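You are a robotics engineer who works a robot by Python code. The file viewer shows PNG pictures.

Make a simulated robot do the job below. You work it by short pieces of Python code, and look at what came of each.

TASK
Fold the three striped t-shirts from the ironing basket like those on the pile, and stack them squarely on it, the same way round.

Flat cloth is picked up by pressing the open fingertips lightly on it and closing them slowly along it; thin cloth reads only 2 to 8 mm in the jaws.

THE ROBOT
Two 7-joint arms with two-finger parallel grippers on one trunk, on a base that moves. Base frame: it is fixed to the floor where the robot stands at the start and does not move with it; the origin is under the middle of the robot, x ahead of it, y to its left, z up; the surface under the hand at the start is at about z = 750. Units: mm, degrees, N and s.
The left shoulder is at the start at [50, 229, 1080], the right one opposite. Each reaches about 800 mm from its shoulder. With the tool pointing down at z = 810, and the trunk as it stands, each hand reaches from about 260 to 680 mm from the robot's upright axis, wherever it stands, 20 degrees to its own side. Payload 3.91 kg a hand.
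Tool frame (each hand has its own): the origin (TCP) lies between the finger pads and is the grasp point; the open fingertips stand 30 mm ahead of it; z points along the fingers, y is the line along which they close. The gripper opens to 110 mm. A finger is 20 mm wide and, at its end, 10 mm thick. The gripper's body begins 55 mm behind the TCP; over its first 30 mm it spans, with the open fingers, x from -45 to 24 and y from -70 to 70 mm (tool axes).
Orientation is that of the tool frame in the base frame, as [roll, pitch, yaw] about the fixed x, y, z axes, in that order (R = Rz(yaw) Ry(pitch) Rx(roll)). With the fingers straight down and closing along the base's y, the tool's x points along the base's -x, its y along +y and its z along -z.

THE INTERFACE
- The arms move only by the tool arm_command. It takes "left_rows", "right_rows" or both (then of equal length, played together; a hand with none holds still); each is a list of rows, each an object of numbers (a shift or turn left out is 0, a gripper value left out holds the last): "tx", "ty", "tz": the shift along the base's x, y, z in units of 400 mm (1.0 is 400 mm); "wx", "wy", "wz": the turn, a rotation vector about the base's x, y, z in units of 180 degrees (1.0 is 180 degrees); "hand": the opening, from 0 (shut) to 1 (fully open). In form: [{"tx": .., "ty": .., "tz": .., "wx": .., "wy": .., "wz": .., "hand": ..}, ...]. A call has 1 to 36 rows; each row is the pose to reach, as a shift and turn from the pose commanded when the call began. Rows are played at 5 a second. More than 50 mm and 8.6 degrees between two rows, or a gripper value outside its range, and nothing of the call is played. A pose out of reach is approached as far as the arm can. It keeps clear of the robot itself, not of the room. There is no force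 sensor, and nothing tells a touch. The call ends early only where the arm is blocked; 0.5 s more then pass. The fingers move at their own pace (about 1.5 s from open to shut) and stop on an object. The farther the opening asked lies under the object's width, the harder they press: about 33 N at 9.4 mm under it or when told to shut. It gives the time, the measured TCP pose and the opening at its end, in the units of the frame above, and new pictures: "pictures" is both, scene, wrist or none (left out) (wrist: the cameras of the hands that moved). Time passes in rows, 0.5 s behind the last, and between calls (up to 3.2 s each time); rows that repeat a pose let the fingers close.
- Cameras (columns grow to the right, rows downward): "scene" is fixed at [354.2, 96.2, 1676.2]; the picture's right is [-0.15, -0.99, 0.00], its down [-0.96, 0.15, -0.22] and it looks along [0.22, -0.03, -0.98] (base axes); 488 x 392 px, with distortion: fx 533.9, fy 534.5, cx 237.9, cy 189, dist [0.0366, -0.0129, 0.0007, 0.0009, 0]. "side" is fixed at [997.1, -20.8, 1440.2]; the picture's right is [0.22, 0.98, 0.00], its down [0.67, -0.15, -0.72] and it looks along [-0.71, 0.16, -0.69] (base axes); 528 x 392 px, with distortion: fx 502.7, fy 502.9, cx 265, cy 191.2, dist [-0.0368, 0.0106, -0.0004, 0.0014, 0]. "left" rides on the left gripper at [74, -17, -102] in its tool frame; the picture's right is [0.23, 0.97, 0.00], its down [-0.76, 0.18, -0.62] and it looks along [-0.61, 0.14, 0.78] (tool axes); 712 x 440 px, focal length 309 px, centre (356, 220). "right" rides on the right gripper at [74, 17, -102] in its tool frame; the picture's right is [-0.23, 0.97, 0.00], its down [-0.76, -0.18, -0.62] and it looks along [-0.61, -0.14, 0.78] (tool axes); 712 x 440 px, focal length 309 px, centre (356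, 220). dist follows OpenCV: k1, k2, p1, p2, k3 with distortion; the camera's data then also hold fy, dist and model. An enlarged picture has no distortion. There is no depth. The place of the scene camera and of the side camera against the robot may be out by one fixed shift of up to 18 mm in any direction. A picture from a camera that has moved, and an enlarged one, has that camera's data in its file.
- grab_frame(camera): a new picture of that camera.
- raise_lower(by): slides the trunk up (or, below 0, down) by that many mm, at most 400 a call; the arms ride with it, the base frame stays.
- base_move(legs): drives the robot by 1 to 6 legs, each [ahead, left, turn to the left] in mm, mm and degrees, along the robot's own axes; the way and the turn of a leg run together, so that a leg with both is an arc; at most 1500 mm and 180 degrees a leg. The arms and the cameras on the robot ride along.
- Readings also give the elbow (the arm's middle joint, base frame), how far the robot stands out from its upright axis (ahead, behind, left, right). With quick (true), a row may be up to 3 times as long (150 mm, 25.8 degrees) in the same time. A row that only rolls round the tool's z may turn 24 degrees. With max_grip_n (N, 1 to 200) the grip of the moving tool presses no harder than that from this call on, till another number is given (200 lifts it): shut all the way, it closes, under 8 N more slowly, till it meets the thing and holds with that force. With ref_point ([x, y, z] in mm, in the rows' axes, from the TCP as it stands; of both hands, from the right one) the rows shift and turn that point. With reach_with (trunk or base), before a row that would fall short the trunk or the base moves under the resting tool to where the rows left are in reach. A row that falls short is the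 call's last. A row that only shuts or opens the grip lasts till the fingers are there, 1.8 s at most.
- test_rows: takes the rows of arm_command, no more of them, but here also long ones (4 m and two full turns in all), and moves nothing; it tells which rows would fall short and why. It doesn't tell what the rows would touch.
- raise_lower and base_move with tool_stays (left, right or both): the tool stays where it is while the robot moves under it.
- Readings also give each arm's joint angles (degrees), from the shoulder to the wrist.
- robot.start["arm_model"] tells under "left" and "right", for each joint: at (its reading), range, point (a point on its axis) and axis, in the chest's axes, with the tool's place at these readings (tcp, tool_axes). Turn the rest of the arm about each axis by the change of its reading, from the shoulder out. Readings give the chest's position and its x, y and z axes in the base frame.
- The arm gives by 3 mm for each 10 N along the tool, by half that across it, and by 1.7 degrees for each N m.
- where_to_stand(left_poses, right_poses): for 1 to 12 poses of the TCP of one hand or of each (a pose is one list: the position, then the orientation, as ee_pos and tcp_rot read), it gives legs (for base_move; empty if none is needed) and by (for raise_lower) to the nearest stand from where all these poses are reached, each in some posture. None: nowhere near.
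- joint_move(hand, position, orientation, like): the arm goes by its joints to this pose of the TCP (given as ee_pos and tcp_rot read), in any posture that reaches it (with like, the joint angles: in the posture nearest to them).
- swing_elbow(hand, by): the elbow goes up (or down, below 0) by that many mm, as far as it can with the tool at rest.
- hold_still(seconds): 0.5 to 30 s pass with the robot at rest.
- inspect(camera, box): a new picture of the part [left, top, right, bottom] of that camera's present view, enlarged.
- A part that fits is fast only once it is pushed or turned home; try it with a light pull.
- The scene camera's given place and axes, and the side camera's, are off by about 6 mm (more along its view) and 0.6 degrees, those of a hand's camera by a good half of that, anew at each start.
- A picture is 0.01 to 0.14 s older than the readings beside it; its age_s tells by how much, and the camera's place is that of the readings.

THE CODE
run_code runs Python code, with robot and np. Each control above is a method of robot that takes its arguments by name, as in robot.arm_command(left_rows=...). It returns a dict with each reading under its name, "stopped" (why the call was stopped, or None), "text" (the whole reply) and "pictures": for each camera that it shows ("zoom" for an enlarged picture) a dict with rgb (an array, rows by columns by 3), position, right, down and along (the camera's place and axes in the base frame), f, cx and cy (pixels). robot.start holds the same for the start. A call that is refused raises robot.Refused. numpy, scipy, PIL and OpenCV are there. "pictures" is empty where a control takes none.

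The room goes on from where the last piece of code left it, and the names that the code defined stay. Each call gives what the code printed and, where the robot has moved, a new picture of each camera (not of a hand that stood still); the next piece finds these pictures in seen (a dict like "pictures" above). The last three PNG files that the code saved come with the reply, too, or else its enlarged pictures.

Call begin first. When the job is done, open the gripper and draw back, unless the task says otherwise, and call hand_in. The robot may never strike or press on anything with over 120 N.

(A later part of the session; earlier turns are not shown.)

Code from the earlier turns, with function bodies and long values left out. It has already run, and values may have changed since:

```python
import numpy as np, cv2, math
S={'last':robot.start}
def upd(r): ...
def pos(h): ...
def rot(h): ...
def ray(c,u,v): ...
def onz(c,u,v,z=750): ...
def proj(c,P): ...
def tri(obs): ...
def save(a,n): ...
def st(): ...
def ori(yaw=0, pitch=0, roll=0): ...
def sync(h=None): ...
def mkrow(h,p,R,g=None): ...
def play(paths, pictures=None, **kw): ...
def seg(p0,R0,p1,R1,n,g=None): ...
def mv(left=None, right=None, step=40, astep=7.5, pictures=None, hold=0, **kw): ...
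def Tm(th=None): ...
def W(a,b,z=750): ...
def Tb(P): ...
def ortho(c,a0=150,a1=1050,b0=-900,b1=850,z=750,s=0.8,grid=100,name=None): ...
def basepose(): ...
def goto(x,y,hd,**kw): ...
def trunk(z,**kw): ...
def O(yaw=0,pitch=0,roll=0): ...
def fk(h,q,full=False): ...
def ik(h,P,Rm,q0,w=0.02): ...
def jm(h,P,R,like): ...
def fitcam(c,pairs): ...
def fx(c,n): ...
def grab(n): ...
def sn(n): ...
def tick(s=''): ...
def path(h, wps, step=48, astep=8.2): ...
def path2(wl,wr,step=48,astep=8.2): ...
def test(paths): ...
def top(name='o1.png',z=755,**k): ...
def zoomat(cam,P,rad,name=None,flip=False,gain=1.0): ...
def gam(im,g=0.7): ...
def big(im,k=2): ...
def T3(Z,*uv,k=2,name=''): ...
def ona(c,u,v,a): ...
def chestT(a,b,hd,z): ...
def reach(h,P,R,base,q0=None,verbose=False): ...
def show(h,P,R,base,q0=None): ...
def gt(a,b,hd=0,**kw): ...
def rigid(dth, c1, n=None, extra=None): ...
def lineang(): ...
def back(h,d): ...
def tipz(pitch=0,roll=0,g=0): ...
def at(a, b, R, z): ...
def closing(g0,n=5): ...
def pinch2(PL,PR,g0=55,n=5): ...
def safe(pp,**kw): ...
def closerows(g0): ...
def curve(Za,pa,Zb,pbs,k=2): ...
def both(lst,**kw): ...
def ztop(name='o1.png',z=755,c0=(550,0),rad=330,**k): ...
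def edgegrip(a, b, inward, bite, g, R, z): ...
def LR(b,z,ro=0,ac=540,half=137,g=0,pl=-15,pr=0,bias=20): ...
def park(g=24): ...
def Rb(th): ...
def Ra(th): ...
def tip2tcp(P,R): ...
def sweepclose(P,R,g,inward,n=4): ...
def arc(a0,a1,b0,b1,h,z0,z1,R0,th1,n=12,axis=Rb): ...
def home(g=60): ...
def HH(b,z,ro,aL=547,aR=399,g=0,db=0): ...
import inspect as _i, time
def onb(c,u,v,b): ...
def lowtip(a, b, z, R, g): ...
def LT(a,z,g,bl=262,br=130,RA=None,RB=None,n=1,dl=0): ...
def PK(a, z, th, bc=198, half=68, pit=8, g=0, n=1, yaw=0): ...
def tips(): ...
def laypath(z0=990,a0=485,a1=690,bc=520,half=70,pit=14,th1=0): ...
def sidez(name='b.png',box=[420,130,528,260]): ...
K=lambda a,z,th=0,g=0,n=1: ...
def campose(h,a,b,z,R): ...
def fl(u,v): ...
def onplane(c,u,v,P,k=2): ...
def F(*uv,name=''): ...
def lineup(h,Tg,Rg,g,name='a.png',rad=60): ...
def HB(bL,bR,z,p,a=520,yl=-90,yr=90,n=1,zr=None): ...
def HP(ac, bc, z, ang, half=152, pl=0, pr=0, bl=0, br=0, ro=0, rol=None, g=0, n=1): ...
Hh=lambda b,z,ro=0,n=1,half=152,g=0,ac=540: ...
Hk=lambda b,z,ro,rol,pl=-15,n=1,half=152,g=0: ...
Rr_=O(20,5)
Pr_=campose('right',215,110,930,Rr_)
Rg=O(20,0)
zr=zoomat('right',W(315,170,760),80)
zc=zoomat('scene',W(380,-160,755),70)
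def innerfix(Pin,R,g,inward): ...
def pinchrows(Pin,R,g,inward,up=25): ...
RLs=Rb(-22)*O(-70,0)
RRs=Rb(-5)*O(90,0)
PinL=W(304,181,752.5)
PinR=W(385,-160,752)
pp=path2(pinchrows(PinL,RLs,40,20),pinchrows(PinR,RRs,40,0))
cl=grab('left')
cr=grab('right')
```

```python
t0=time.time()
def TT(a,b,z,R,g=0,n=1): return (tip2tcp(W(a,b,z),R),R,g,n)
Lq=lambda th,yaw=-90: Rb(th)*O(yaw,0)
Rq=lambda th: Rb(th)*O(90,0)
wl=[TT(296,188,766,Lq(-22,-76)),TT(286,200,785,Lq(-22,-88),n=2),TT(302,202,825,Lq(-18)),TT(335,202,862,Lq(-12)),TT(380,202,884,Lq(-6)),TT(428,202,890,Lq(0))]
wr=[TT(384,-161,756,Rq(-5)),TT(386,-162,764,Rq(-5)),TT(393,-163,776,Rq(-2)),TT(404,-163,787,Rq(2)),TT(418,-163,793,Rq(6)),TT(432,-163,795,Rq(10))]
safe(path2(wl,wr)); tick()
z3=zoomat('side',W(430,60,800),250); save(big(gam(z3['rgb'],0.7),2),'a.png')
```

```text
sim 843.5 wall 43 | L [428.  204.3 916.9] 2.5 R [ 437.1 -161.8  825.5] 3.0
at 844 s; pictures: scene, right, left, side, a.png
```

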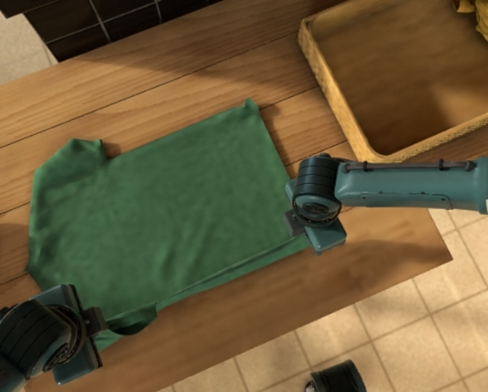

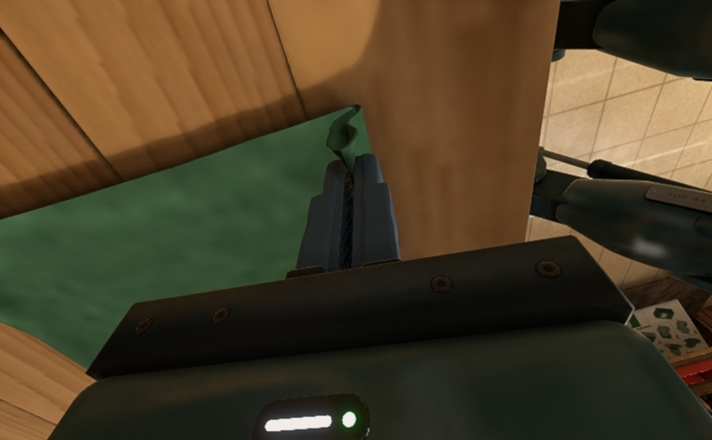

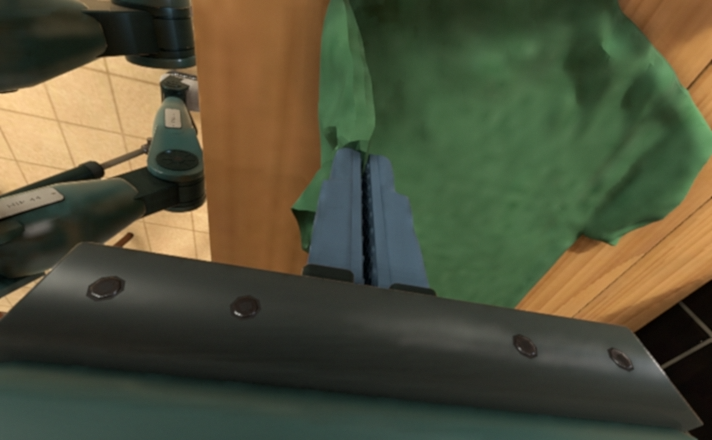

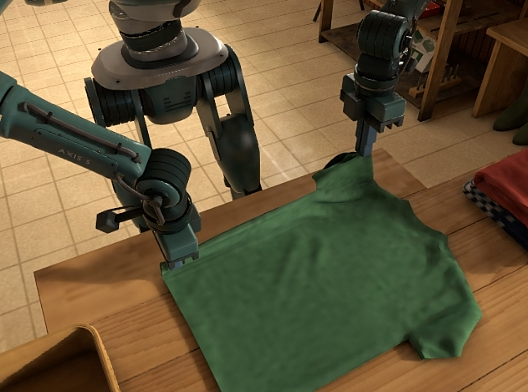

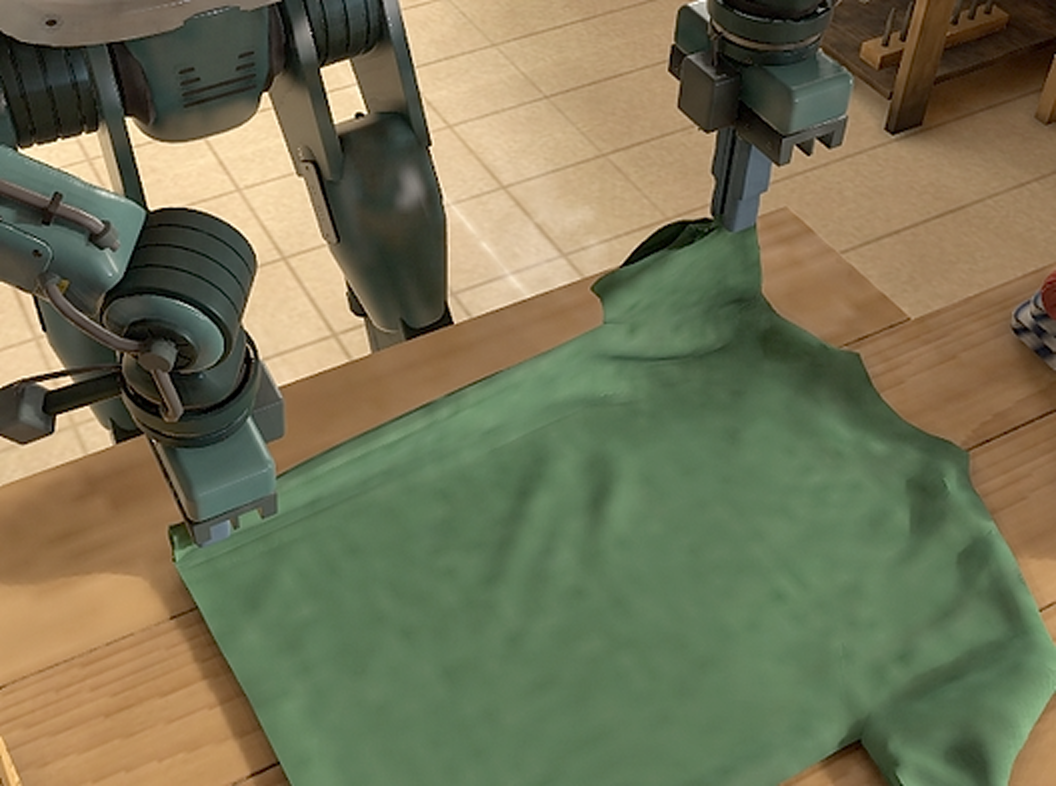

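```python
t0=time.time()
wl=[TT(475,203,880,Lq(4)),TT(515,204,858,Lq(8)),TT(548,205,822,Lq(12)),TT(564,205,790,Lq(15)),TT(568,205,772,Lq(15),n=2)]
wr=[TT(444,-163,793,Rq(15)),TT(455,-163,788,Rq(20)),TT(463,-163,781,Rq(25)),TT(467,-163,774,Rq(30)),TT(468,-163,770,Rq(30))]
safe(path2(wl,wr)); tick(); print(tips())
top(a0=300,a1=850,b0=-250,b1=380,s=1.8)
z3=zoomat('side',W(480,60,780),250); save(big(gam(z3['rgb'],0.7),2),'a.png')
```

```text
Traceback (most recent call last):
  File "code174", line 4, in <module>
    safe(path2(wl,wr)); tick(); print(tips())
    ~~~~^^^^^^^^^^^^^^
  File "code52", line 6, in safe
    if 'short' in tx: raise RuntimeError('NOT PLAYED: '+tx)
                      ^^^^^^^^^^^^^^^^^^^^^^^^^^^^^^^^^^^^^
RuntimeError: NOT PLAYED: left hand would fall short: row 8 (row 8: joint 4 at its end (1 is at the shoulder); short by 5.0 mm and 0.0 degrees; the last pose is in reach with the trunk moved by -50.0 mm; with reach_with the robot looks for a place from which the rows are in reach)
at 844 s; pictures: scene, side
```

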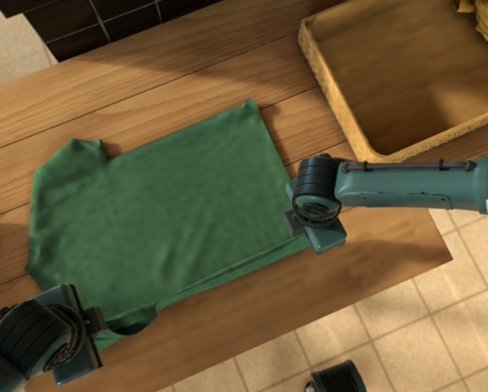

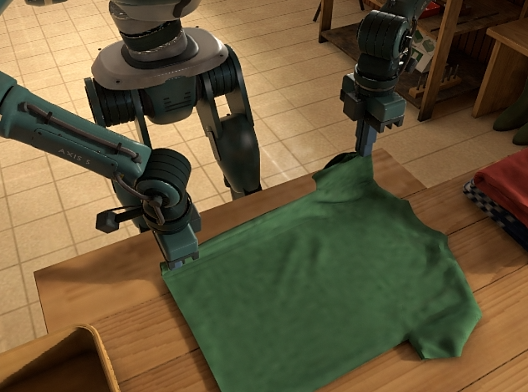

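```python
t0=time.time()
gt(45,10,0,tool_stays='both')
safe(path2(wl,wr)); tick(); print(tips())
top(a0=300,a1=850,b0=-250,b1=380,s=1.8)
z3=zoomat('side',W(480,60,780),250); save(big(gam(z3['rgb'],0.7),2),'a.png')
```

```text
base [39.3 21.  15. ] table [43.4 10.1]
 sim 847.8 wall 56 | L [575.7 206.4 801.6] 2.2 R [ 484.2 -163.2  796.4] 2.6
(array([568.1, 206.4, 772.6]), array([ 469.2, -163.3,  770.4]))
at 848 s; pictures: scene, right, left, side, o1.png, a.png
```

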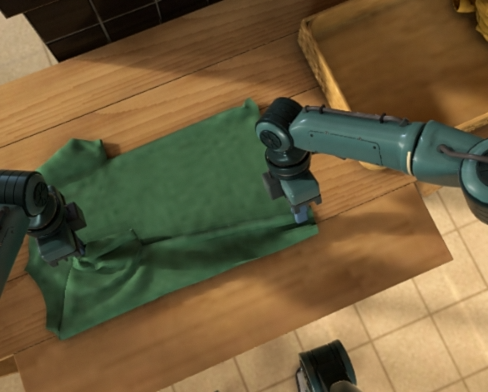

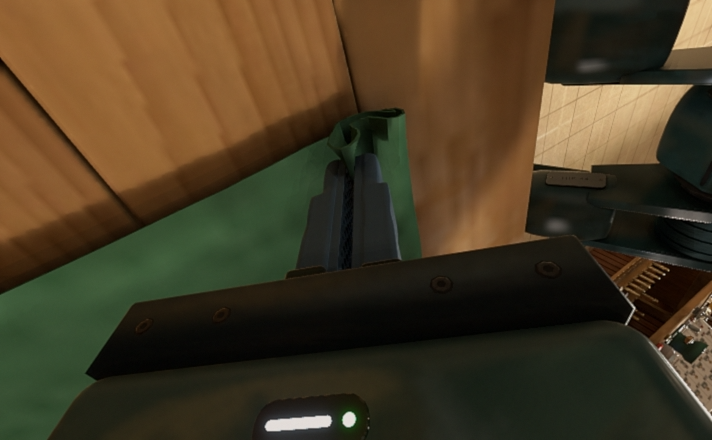

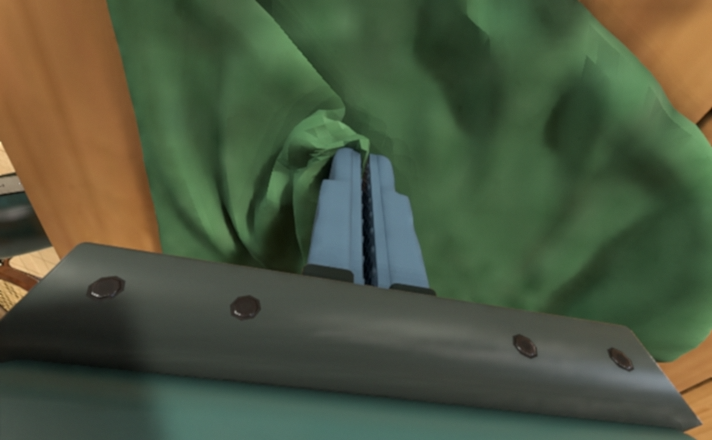

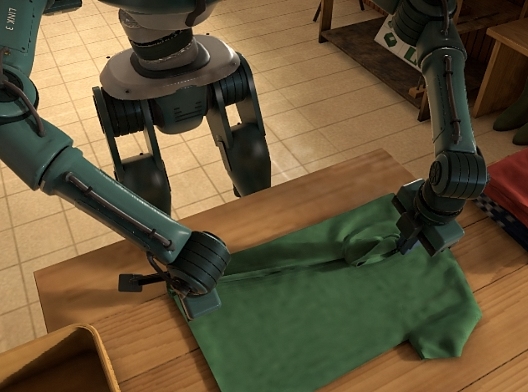

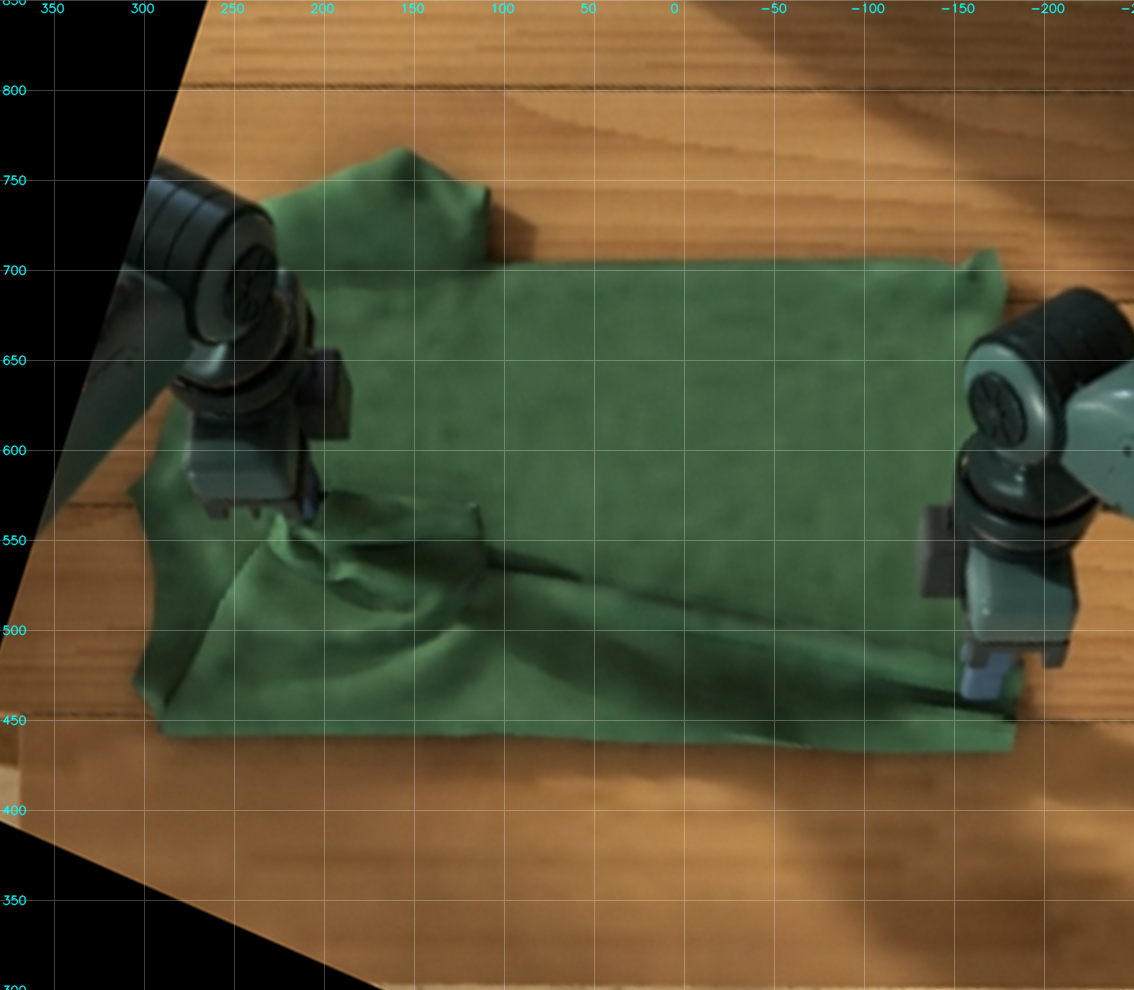

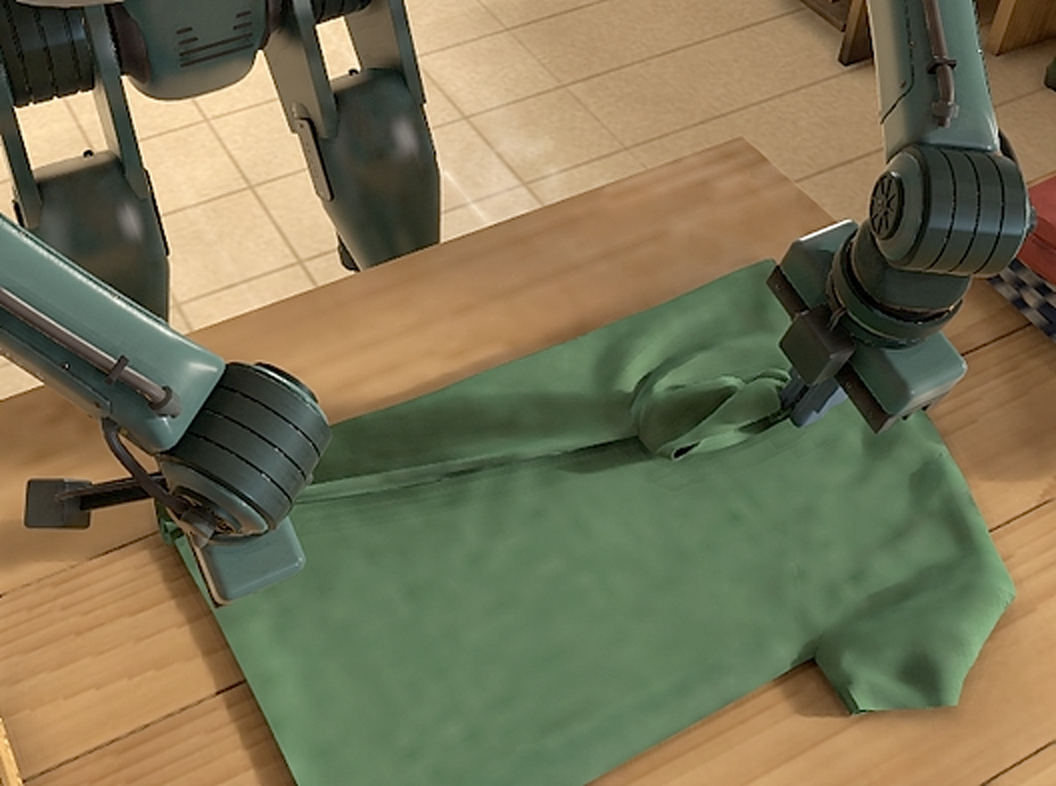

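```python
t0=time.time()
wl=[TT(556,205,805,Lq(14)),TT(520,205,850,Lq(10)),TT(470,205,868,Lq(6)),TT(440,205,866,Lq(6),n=2),TT(480,205,850,Lq(12)),TT(515,205,822,Lq(18)),TT(535,205,792,Lq(22)),TT(541,205,774,Lq(22),n=2)]
safe({'left':path('left',wl)}); tick(); print(tips())
top(a0=300,a1=850,b0=-250,b1=380,s=1.8)
z3=zoomat('side',W(500,190,780),120); save(big(gam(z3['rgb'],0.7),2),'a.png')
```

```text
sim 851.1 wall 30 | L [552.9 205.8 804. ] 2.2 R [ 484.2 -163.2  796.4] 2.6
(array([541.6, 205.7, 776.2]), array([ 469.2, -163.3,  770.4]))
at 852 s; pictures: scene, left, side, o1.png, a.png
```

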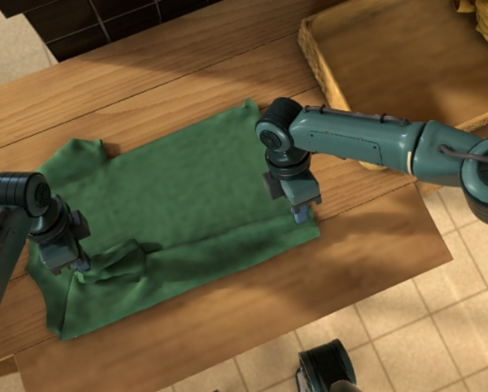

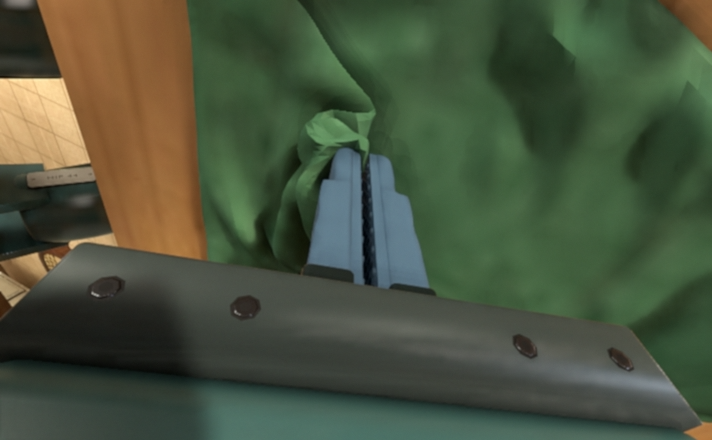

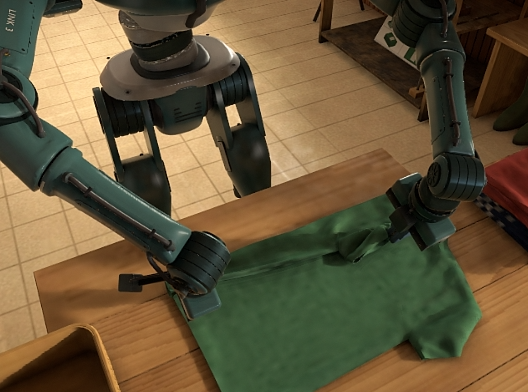

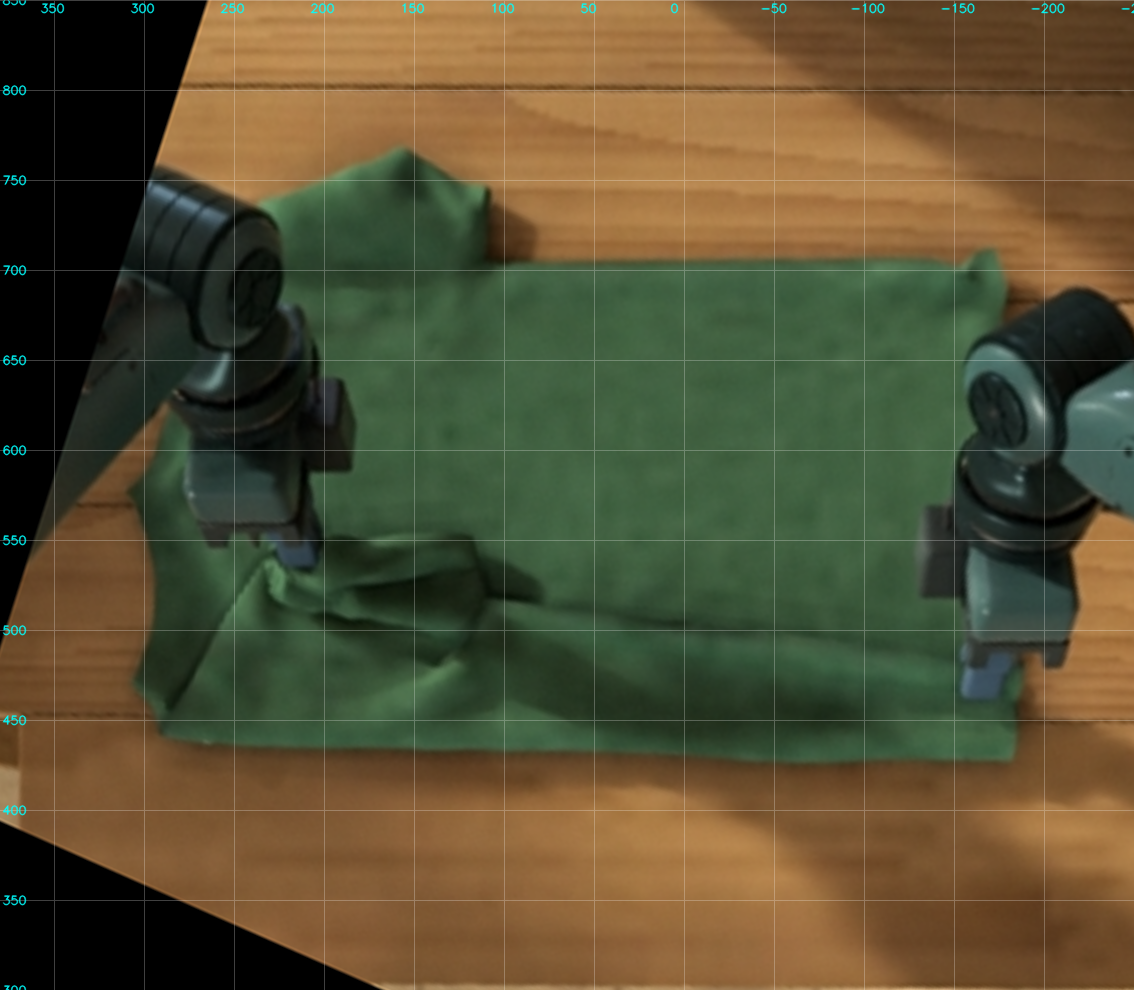

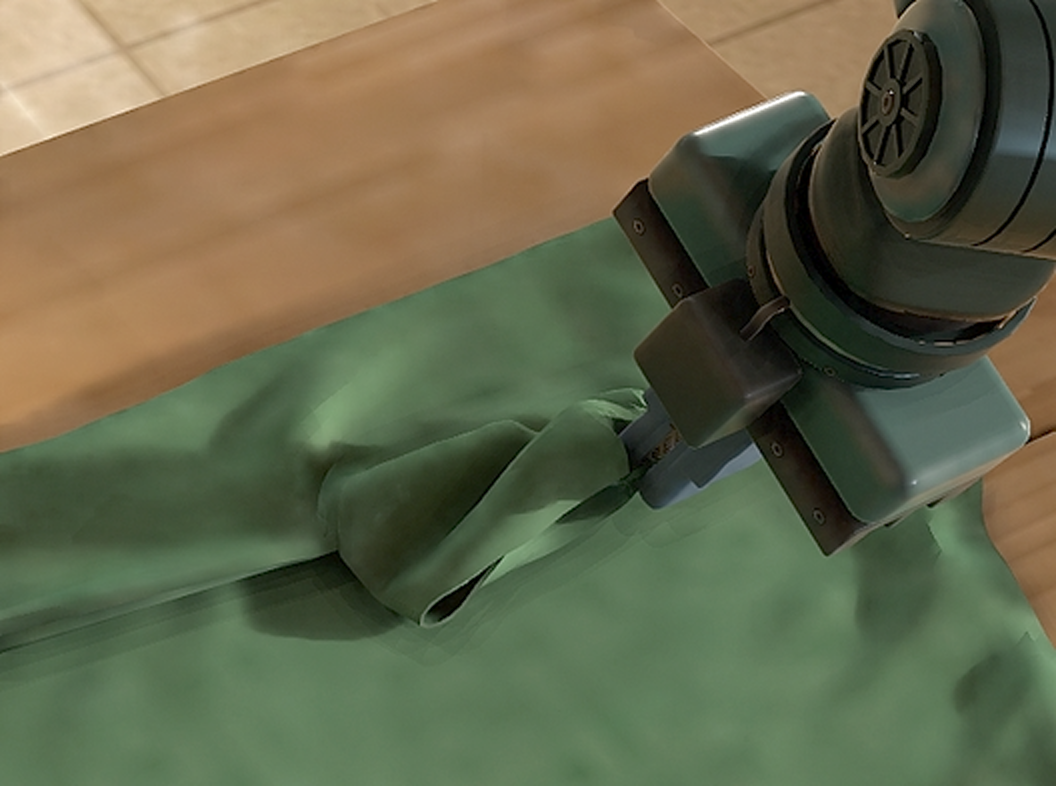

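```python
t0=time.time()
wl=[TT(543,205,776,Lq(22),14),TT(548,205,780,Lq(22),22),TT(562,205,795,Lq(18),24),TT(570,215,840,Lq(10),30),TT(520,330,960,O(-75,0),40),TT(420,420,1020,O(-50,0),40)]
wr=[TT(470,-163,772,Rq(30),14),TT(476,-163,775,Rq(30),20),TT(492,-163,788,Rq(28),22),TT(505,-168,830,Rq(20),30),TT(460,-260,950,O(60,0),40),TT(380,-350,1020,O(30,0),40)]
safe(path2(wl,wr)); tick()
top(a0=300,a1=850,b0=-250,b1=380,s=1.8)
z3=zoomat('side',W(520,190,780),120); save(big(gam(z3['rgb'],0.7),2),'a.png')
z2=zoomat('scene',W(520,190,780),120); save(big(gam(z2['rgb'],0.7),2),'b.png')
```

```text
sim 854.9 wall 18 | L [ 421.4  420.1 1049.6] 40.1 R [ 383.2 -350.4 1049.4] 40.4
at 855 s; pictures: scene, right, left, side, o1.png, a.png, b.png
```

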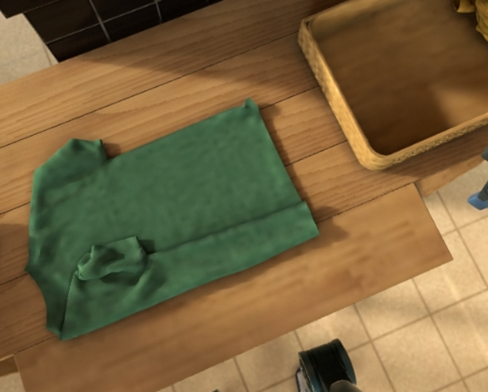

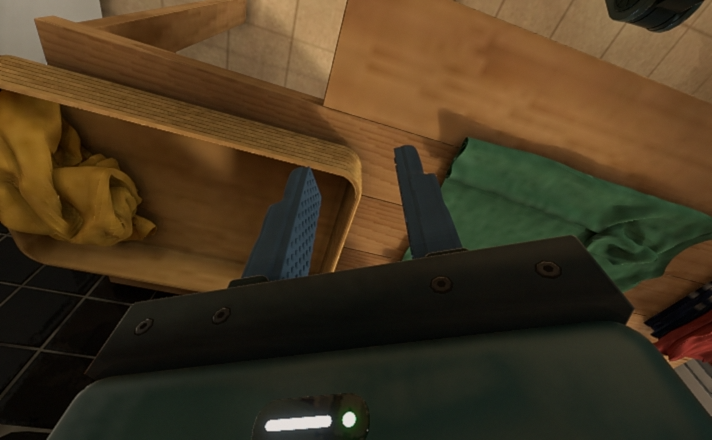

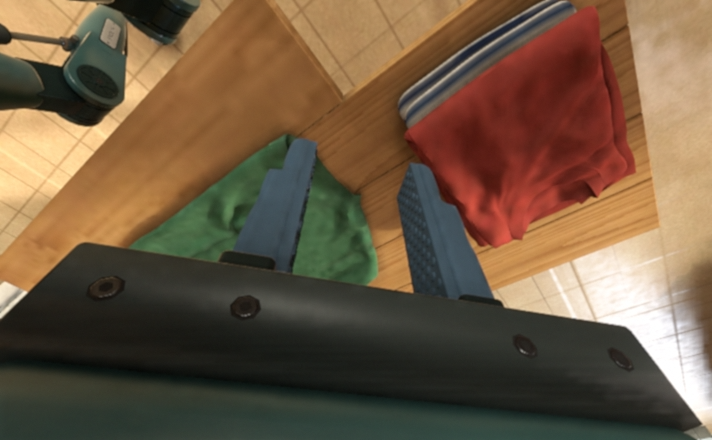

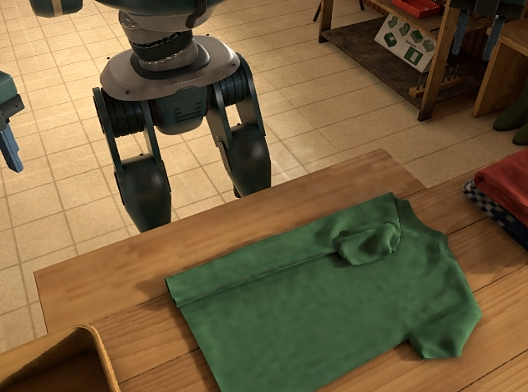

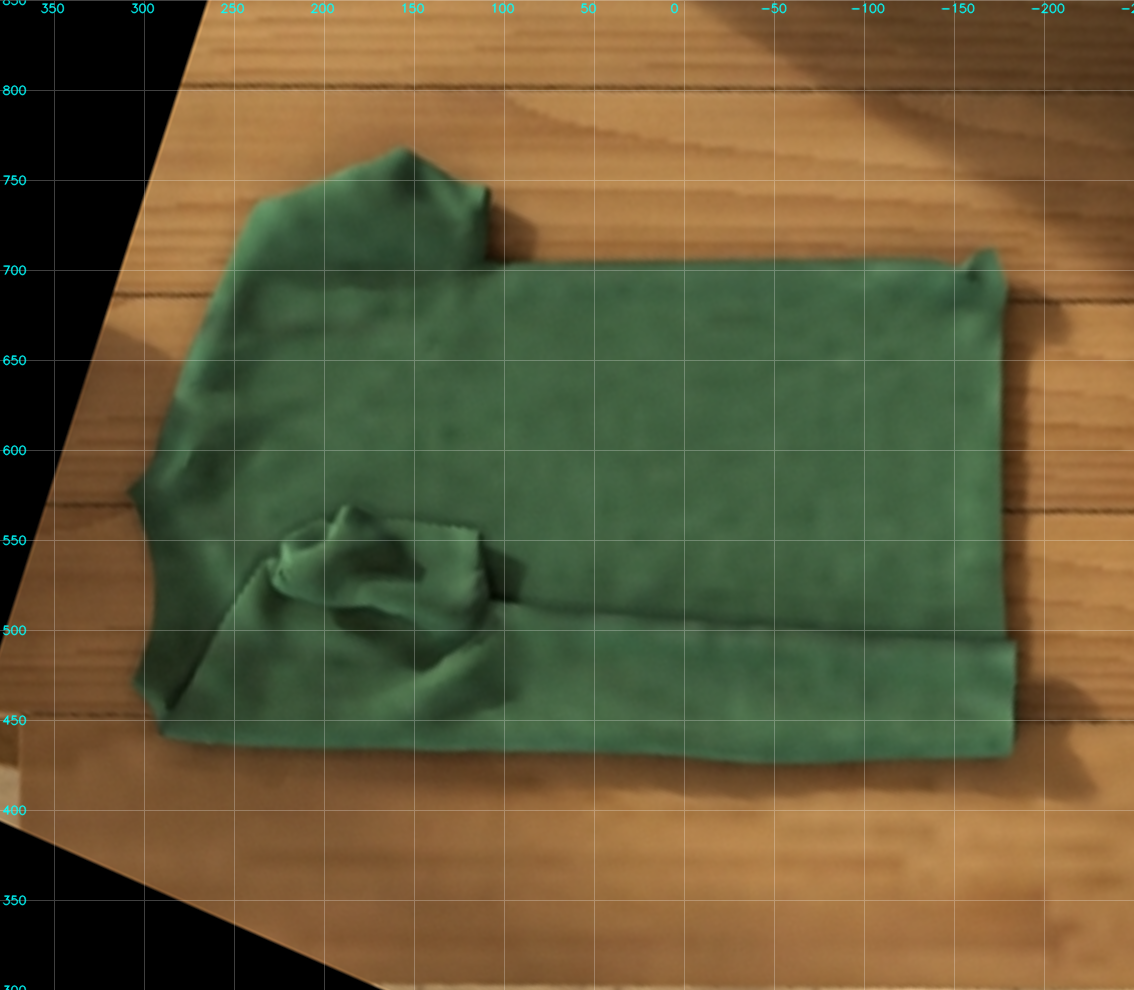

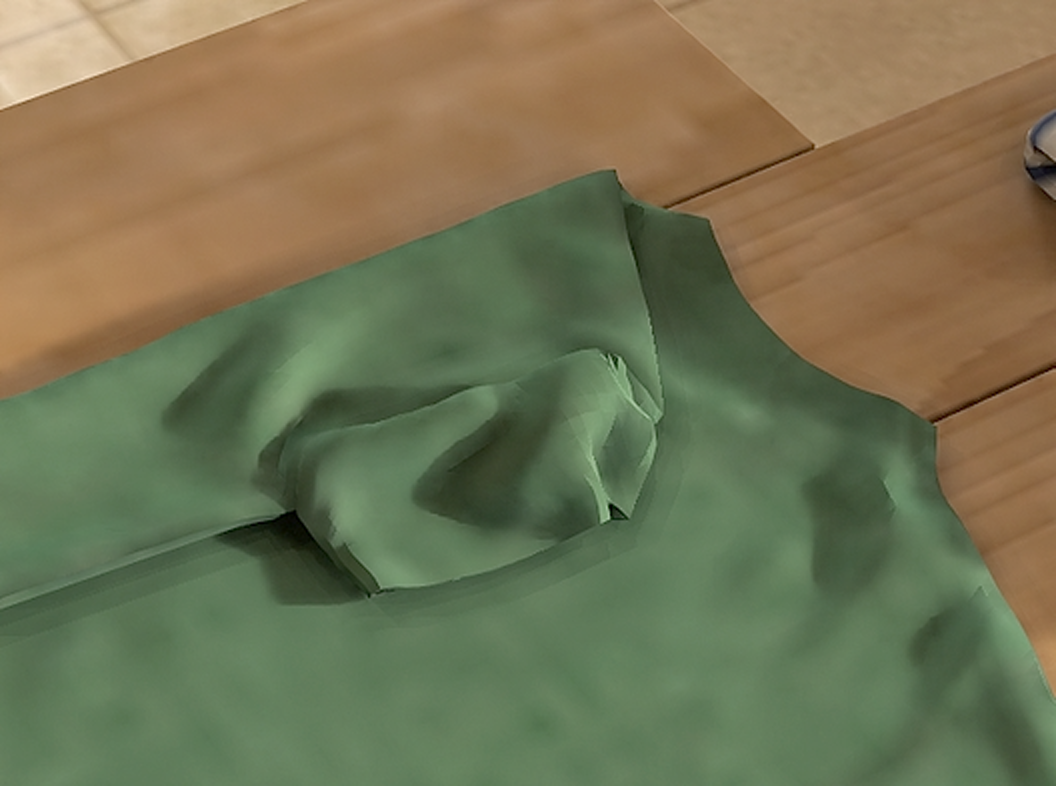

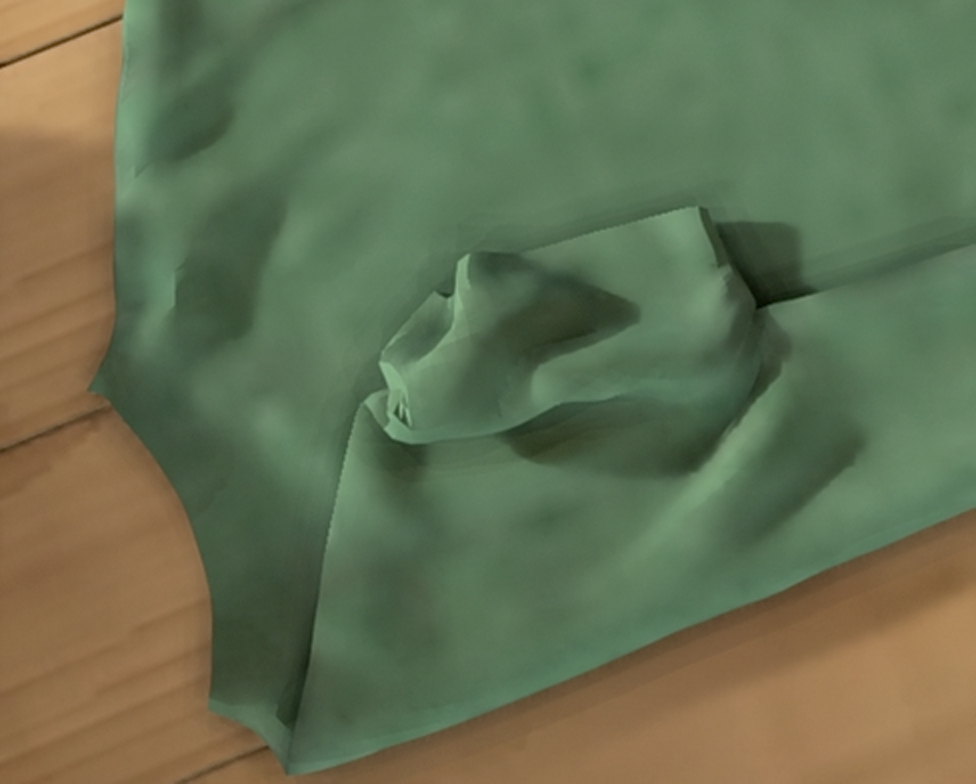

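```python
Z=[z2,z3]
T3(Z,(465,257),(605,520),name='corner')
T3(Z,(438,292),(629,519),name='corner2')
T3(Z,(452,335),(598,462),name='ridge')
T3(Z,(698,208),(372,596),name='under corner')
T3(Z,(400,440),(597,350),name='pleat')
T3(Z,(365,400),(660,418),name='shoulder')
T3(Z,(290,773),(613,170),name='fold collar')
```

```text
corner [565.3 185.2 770.2] [1.2 1.2]
corner2 [561.2 199.6 758. ] [1.6 1.6]
ridge [544.8 198.1 768.5] [1.8 1.8]
under corner [551.6 112.9 761.4] [0.3 0.3]
pleat [517.4 218.5 783.1] [0.1 0.1]
shoulder [537.2 230.1 764.5] [1.2 1.2]
fold collar [440.7 288.  765.1] [1. 1.]
at 855 s; pictures: none, as the robot has not moved
```

```python
t0=time.time()
Rg=O(-35,0)
wl=[TT(558,190,850,Rg,26),TT(558,190,780,Rg,26),TT(558,190,759.5,Rg,26,2),TT(558,190,759.5,Rg,13),TT(558,190,759.5,Rg,0,2),TT(562,190,775,Rg),TT(574,191,778,O(-28,0)),TT(582,192,770,O(-22,0),n=2)]
safe({'left':path('left',wl)}); tick()
z3=zoomat('side',W(520,190,780),120); save(big(gam(z3['rgb'],0.7),2),'a.png')
z2=zoomat('scene',W(520,190,780),120); save(big(gam(z2['rgb'],0.7),2),'b.png')
```

```text
sim 864.5 wall 74 | L [582.1 191.2 800.2] 5.2 R [ 383.2 -350.4 1049.2] 40.4
at 864 s; pictures: scene, left, side, a.png, b.png
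```

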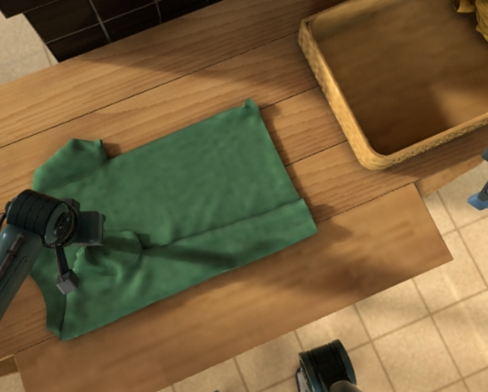

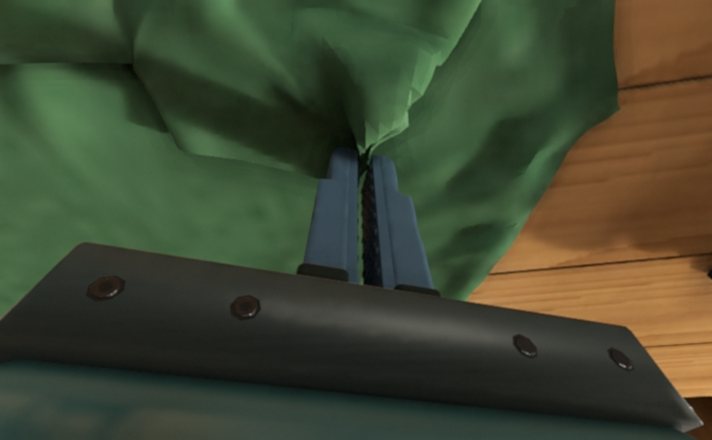

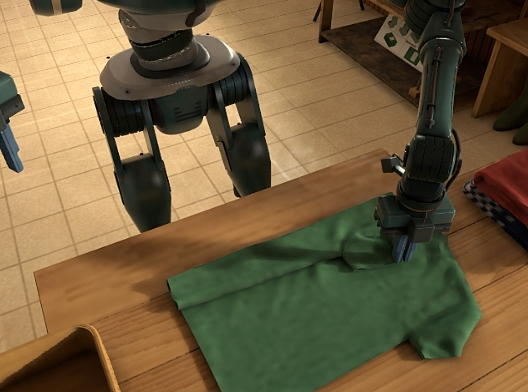

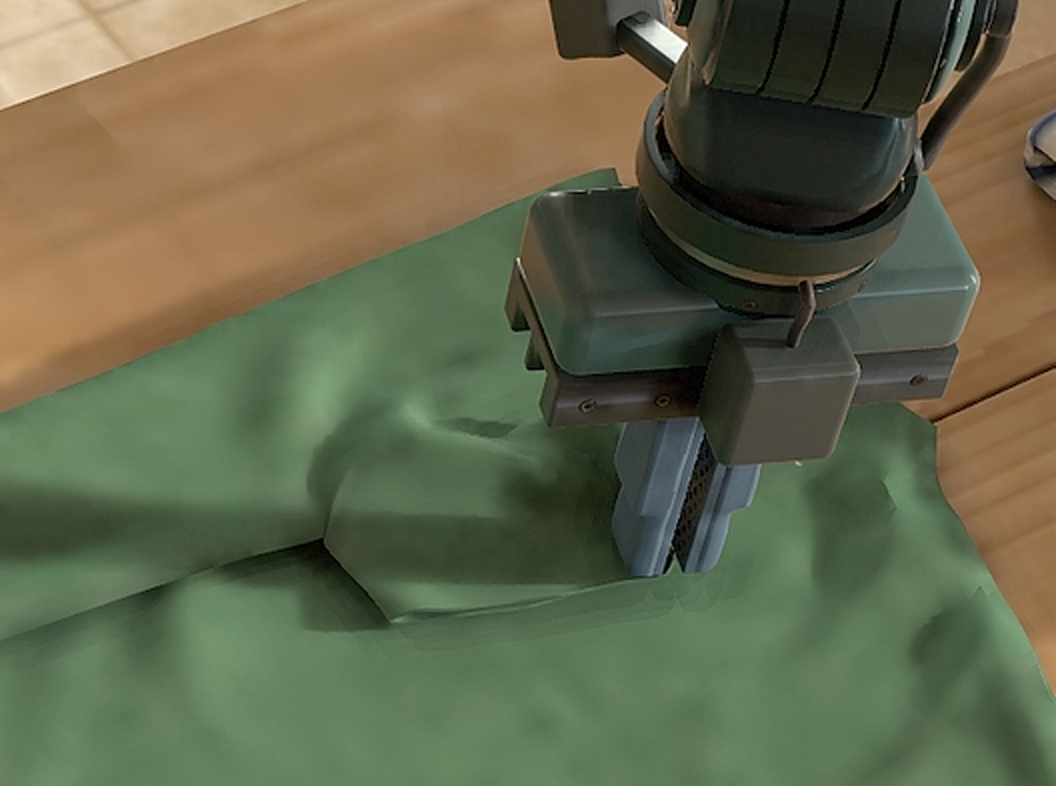

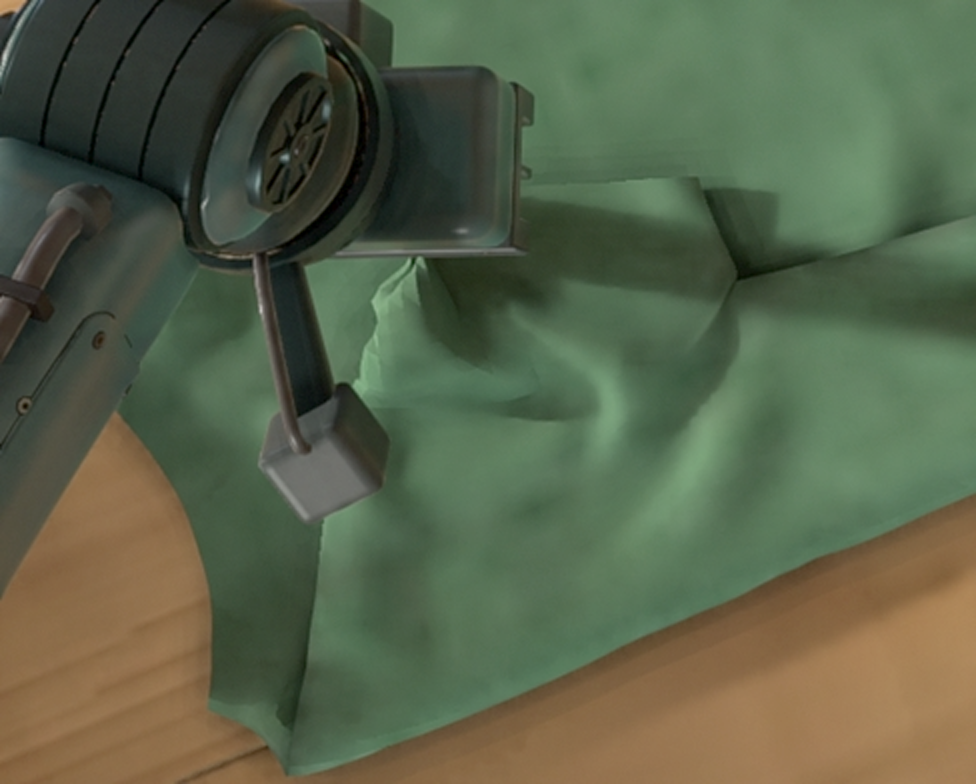

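```python
t0=time.time()
safe({'right':path('right',[TT(478,-165,850,O(60,0),0),TT(478,-165,775,O(60,0),0),TT(478,-165,759,O(60,0),0,2)])})
Ly=lambda th: Rb(th)*O(-25,0)
wl=[TT(572,192,805,Ly(0)),TT(530,194,852,Ly(0)),TT(470,195,880,Ly(0)),TT(410,196,880,Ly(-5)),TT(370,196,858,Ly(-8),n=2),TT(424,196,880,Ly(0),n=2)]
safe({'left':path('left',wl)}); tick()
top(a0=300,a1=850,b0=-250,b1=380,s=1.8)
z3=zoomat('side',W(450,170,800),150); save(big(gam(z3['rgb'],0.7),2),'a.png')
```

```text
sim 869.5 wall 64 | L [424.6 197.1 911.5] 5.2 R [ 479.3 -164.4  788.1] 0.2
at 870 s; pictures: scene, right, left, side, o1.png, a.png
```

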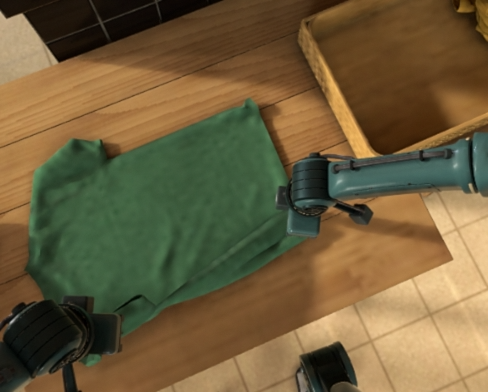

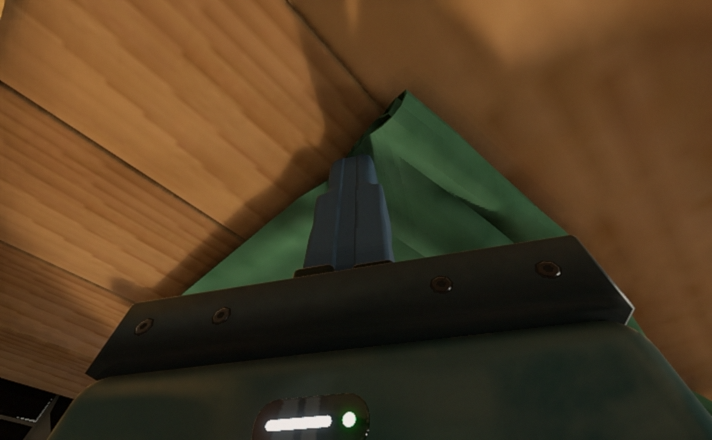

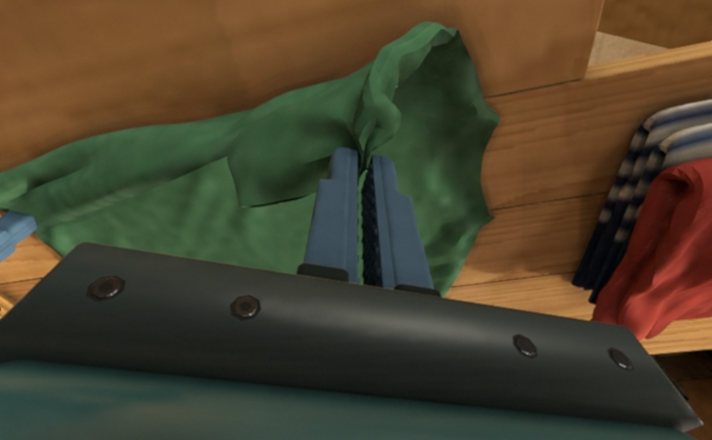

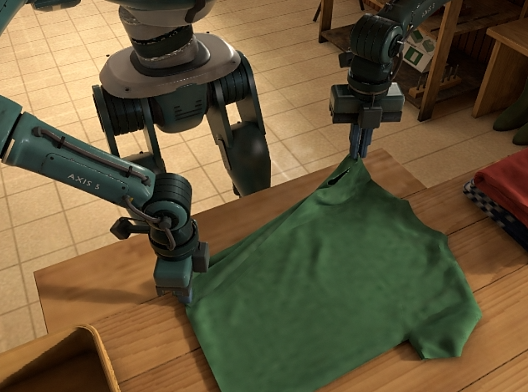

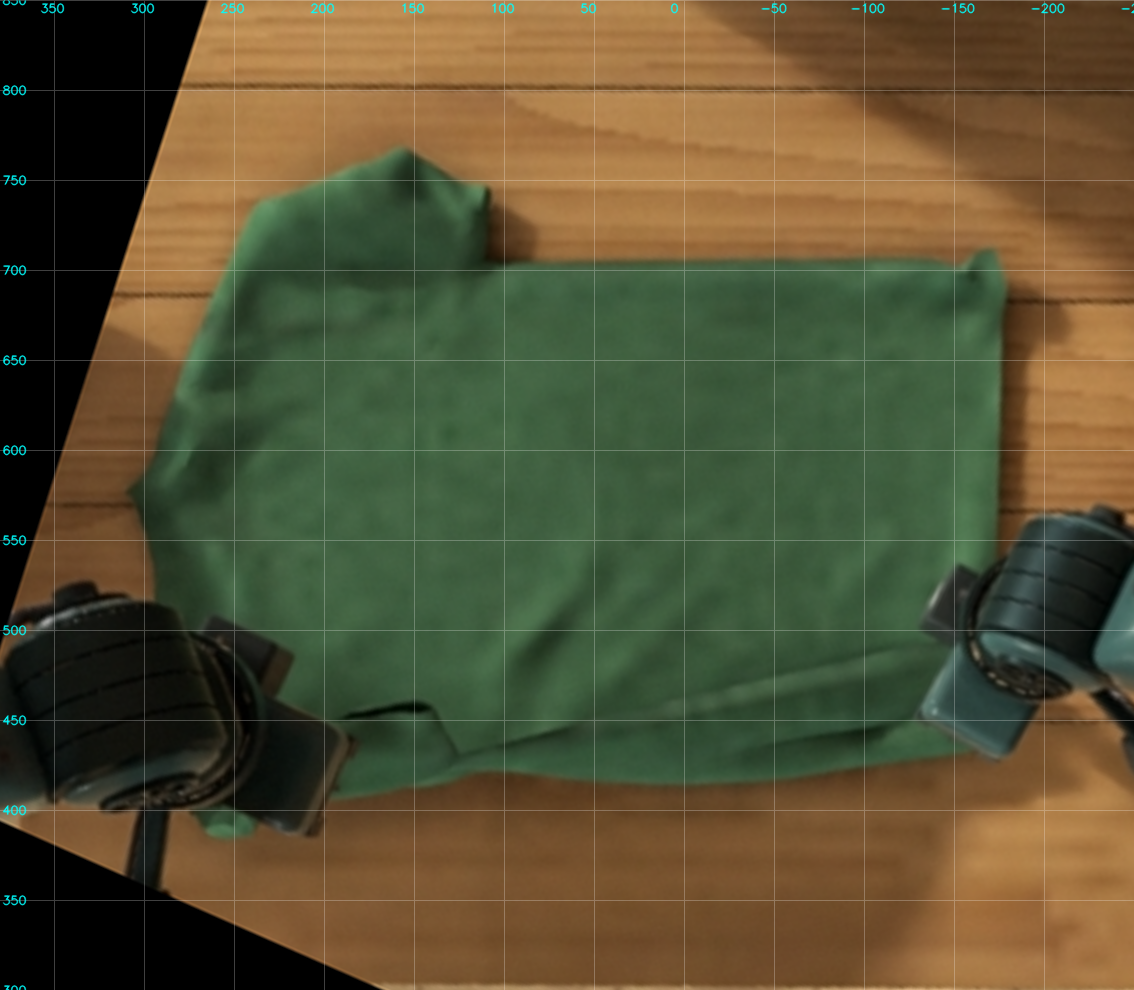

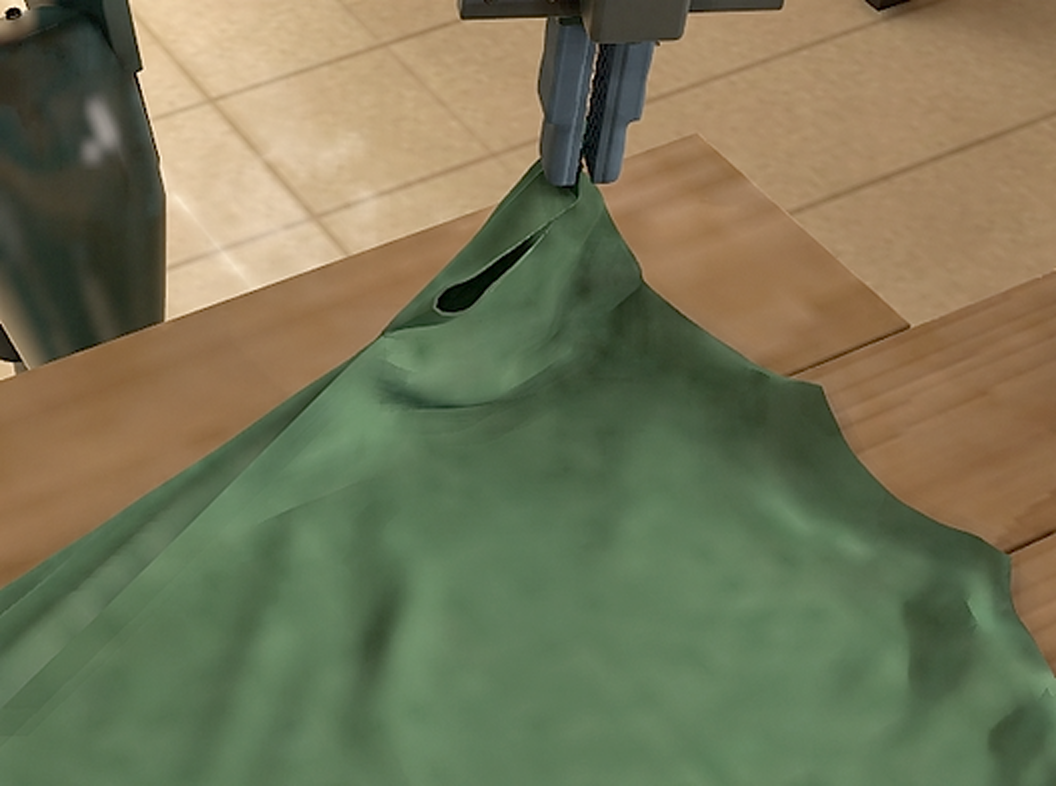

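```python
t0=time.time()
wl=[TT(440,184,886,Ly(0)),TT(480,180,868,Ly(4)),TT(518,178,838,Ly(8)),TT(548,178,802,Ly(12)),TT(566,178,774,Ly(15),n=2)]
safe({'left':path('left',wl)}); tick()
top(a0=300,a1=850,b0=-250,b1=380,s=1.8)
z3=zoomat('side',W(500,170,780),150); save(big(gam(z3['rgb'],0.7),2),'a.png')
```

```text
sim 872.0 wall 21 | L [574.3 178.  804.1] 5.1 R [ 479.3 -164.4  788.2] 0.2
at 872 s; pictures: scene, left, side, o1.png, a.png
```

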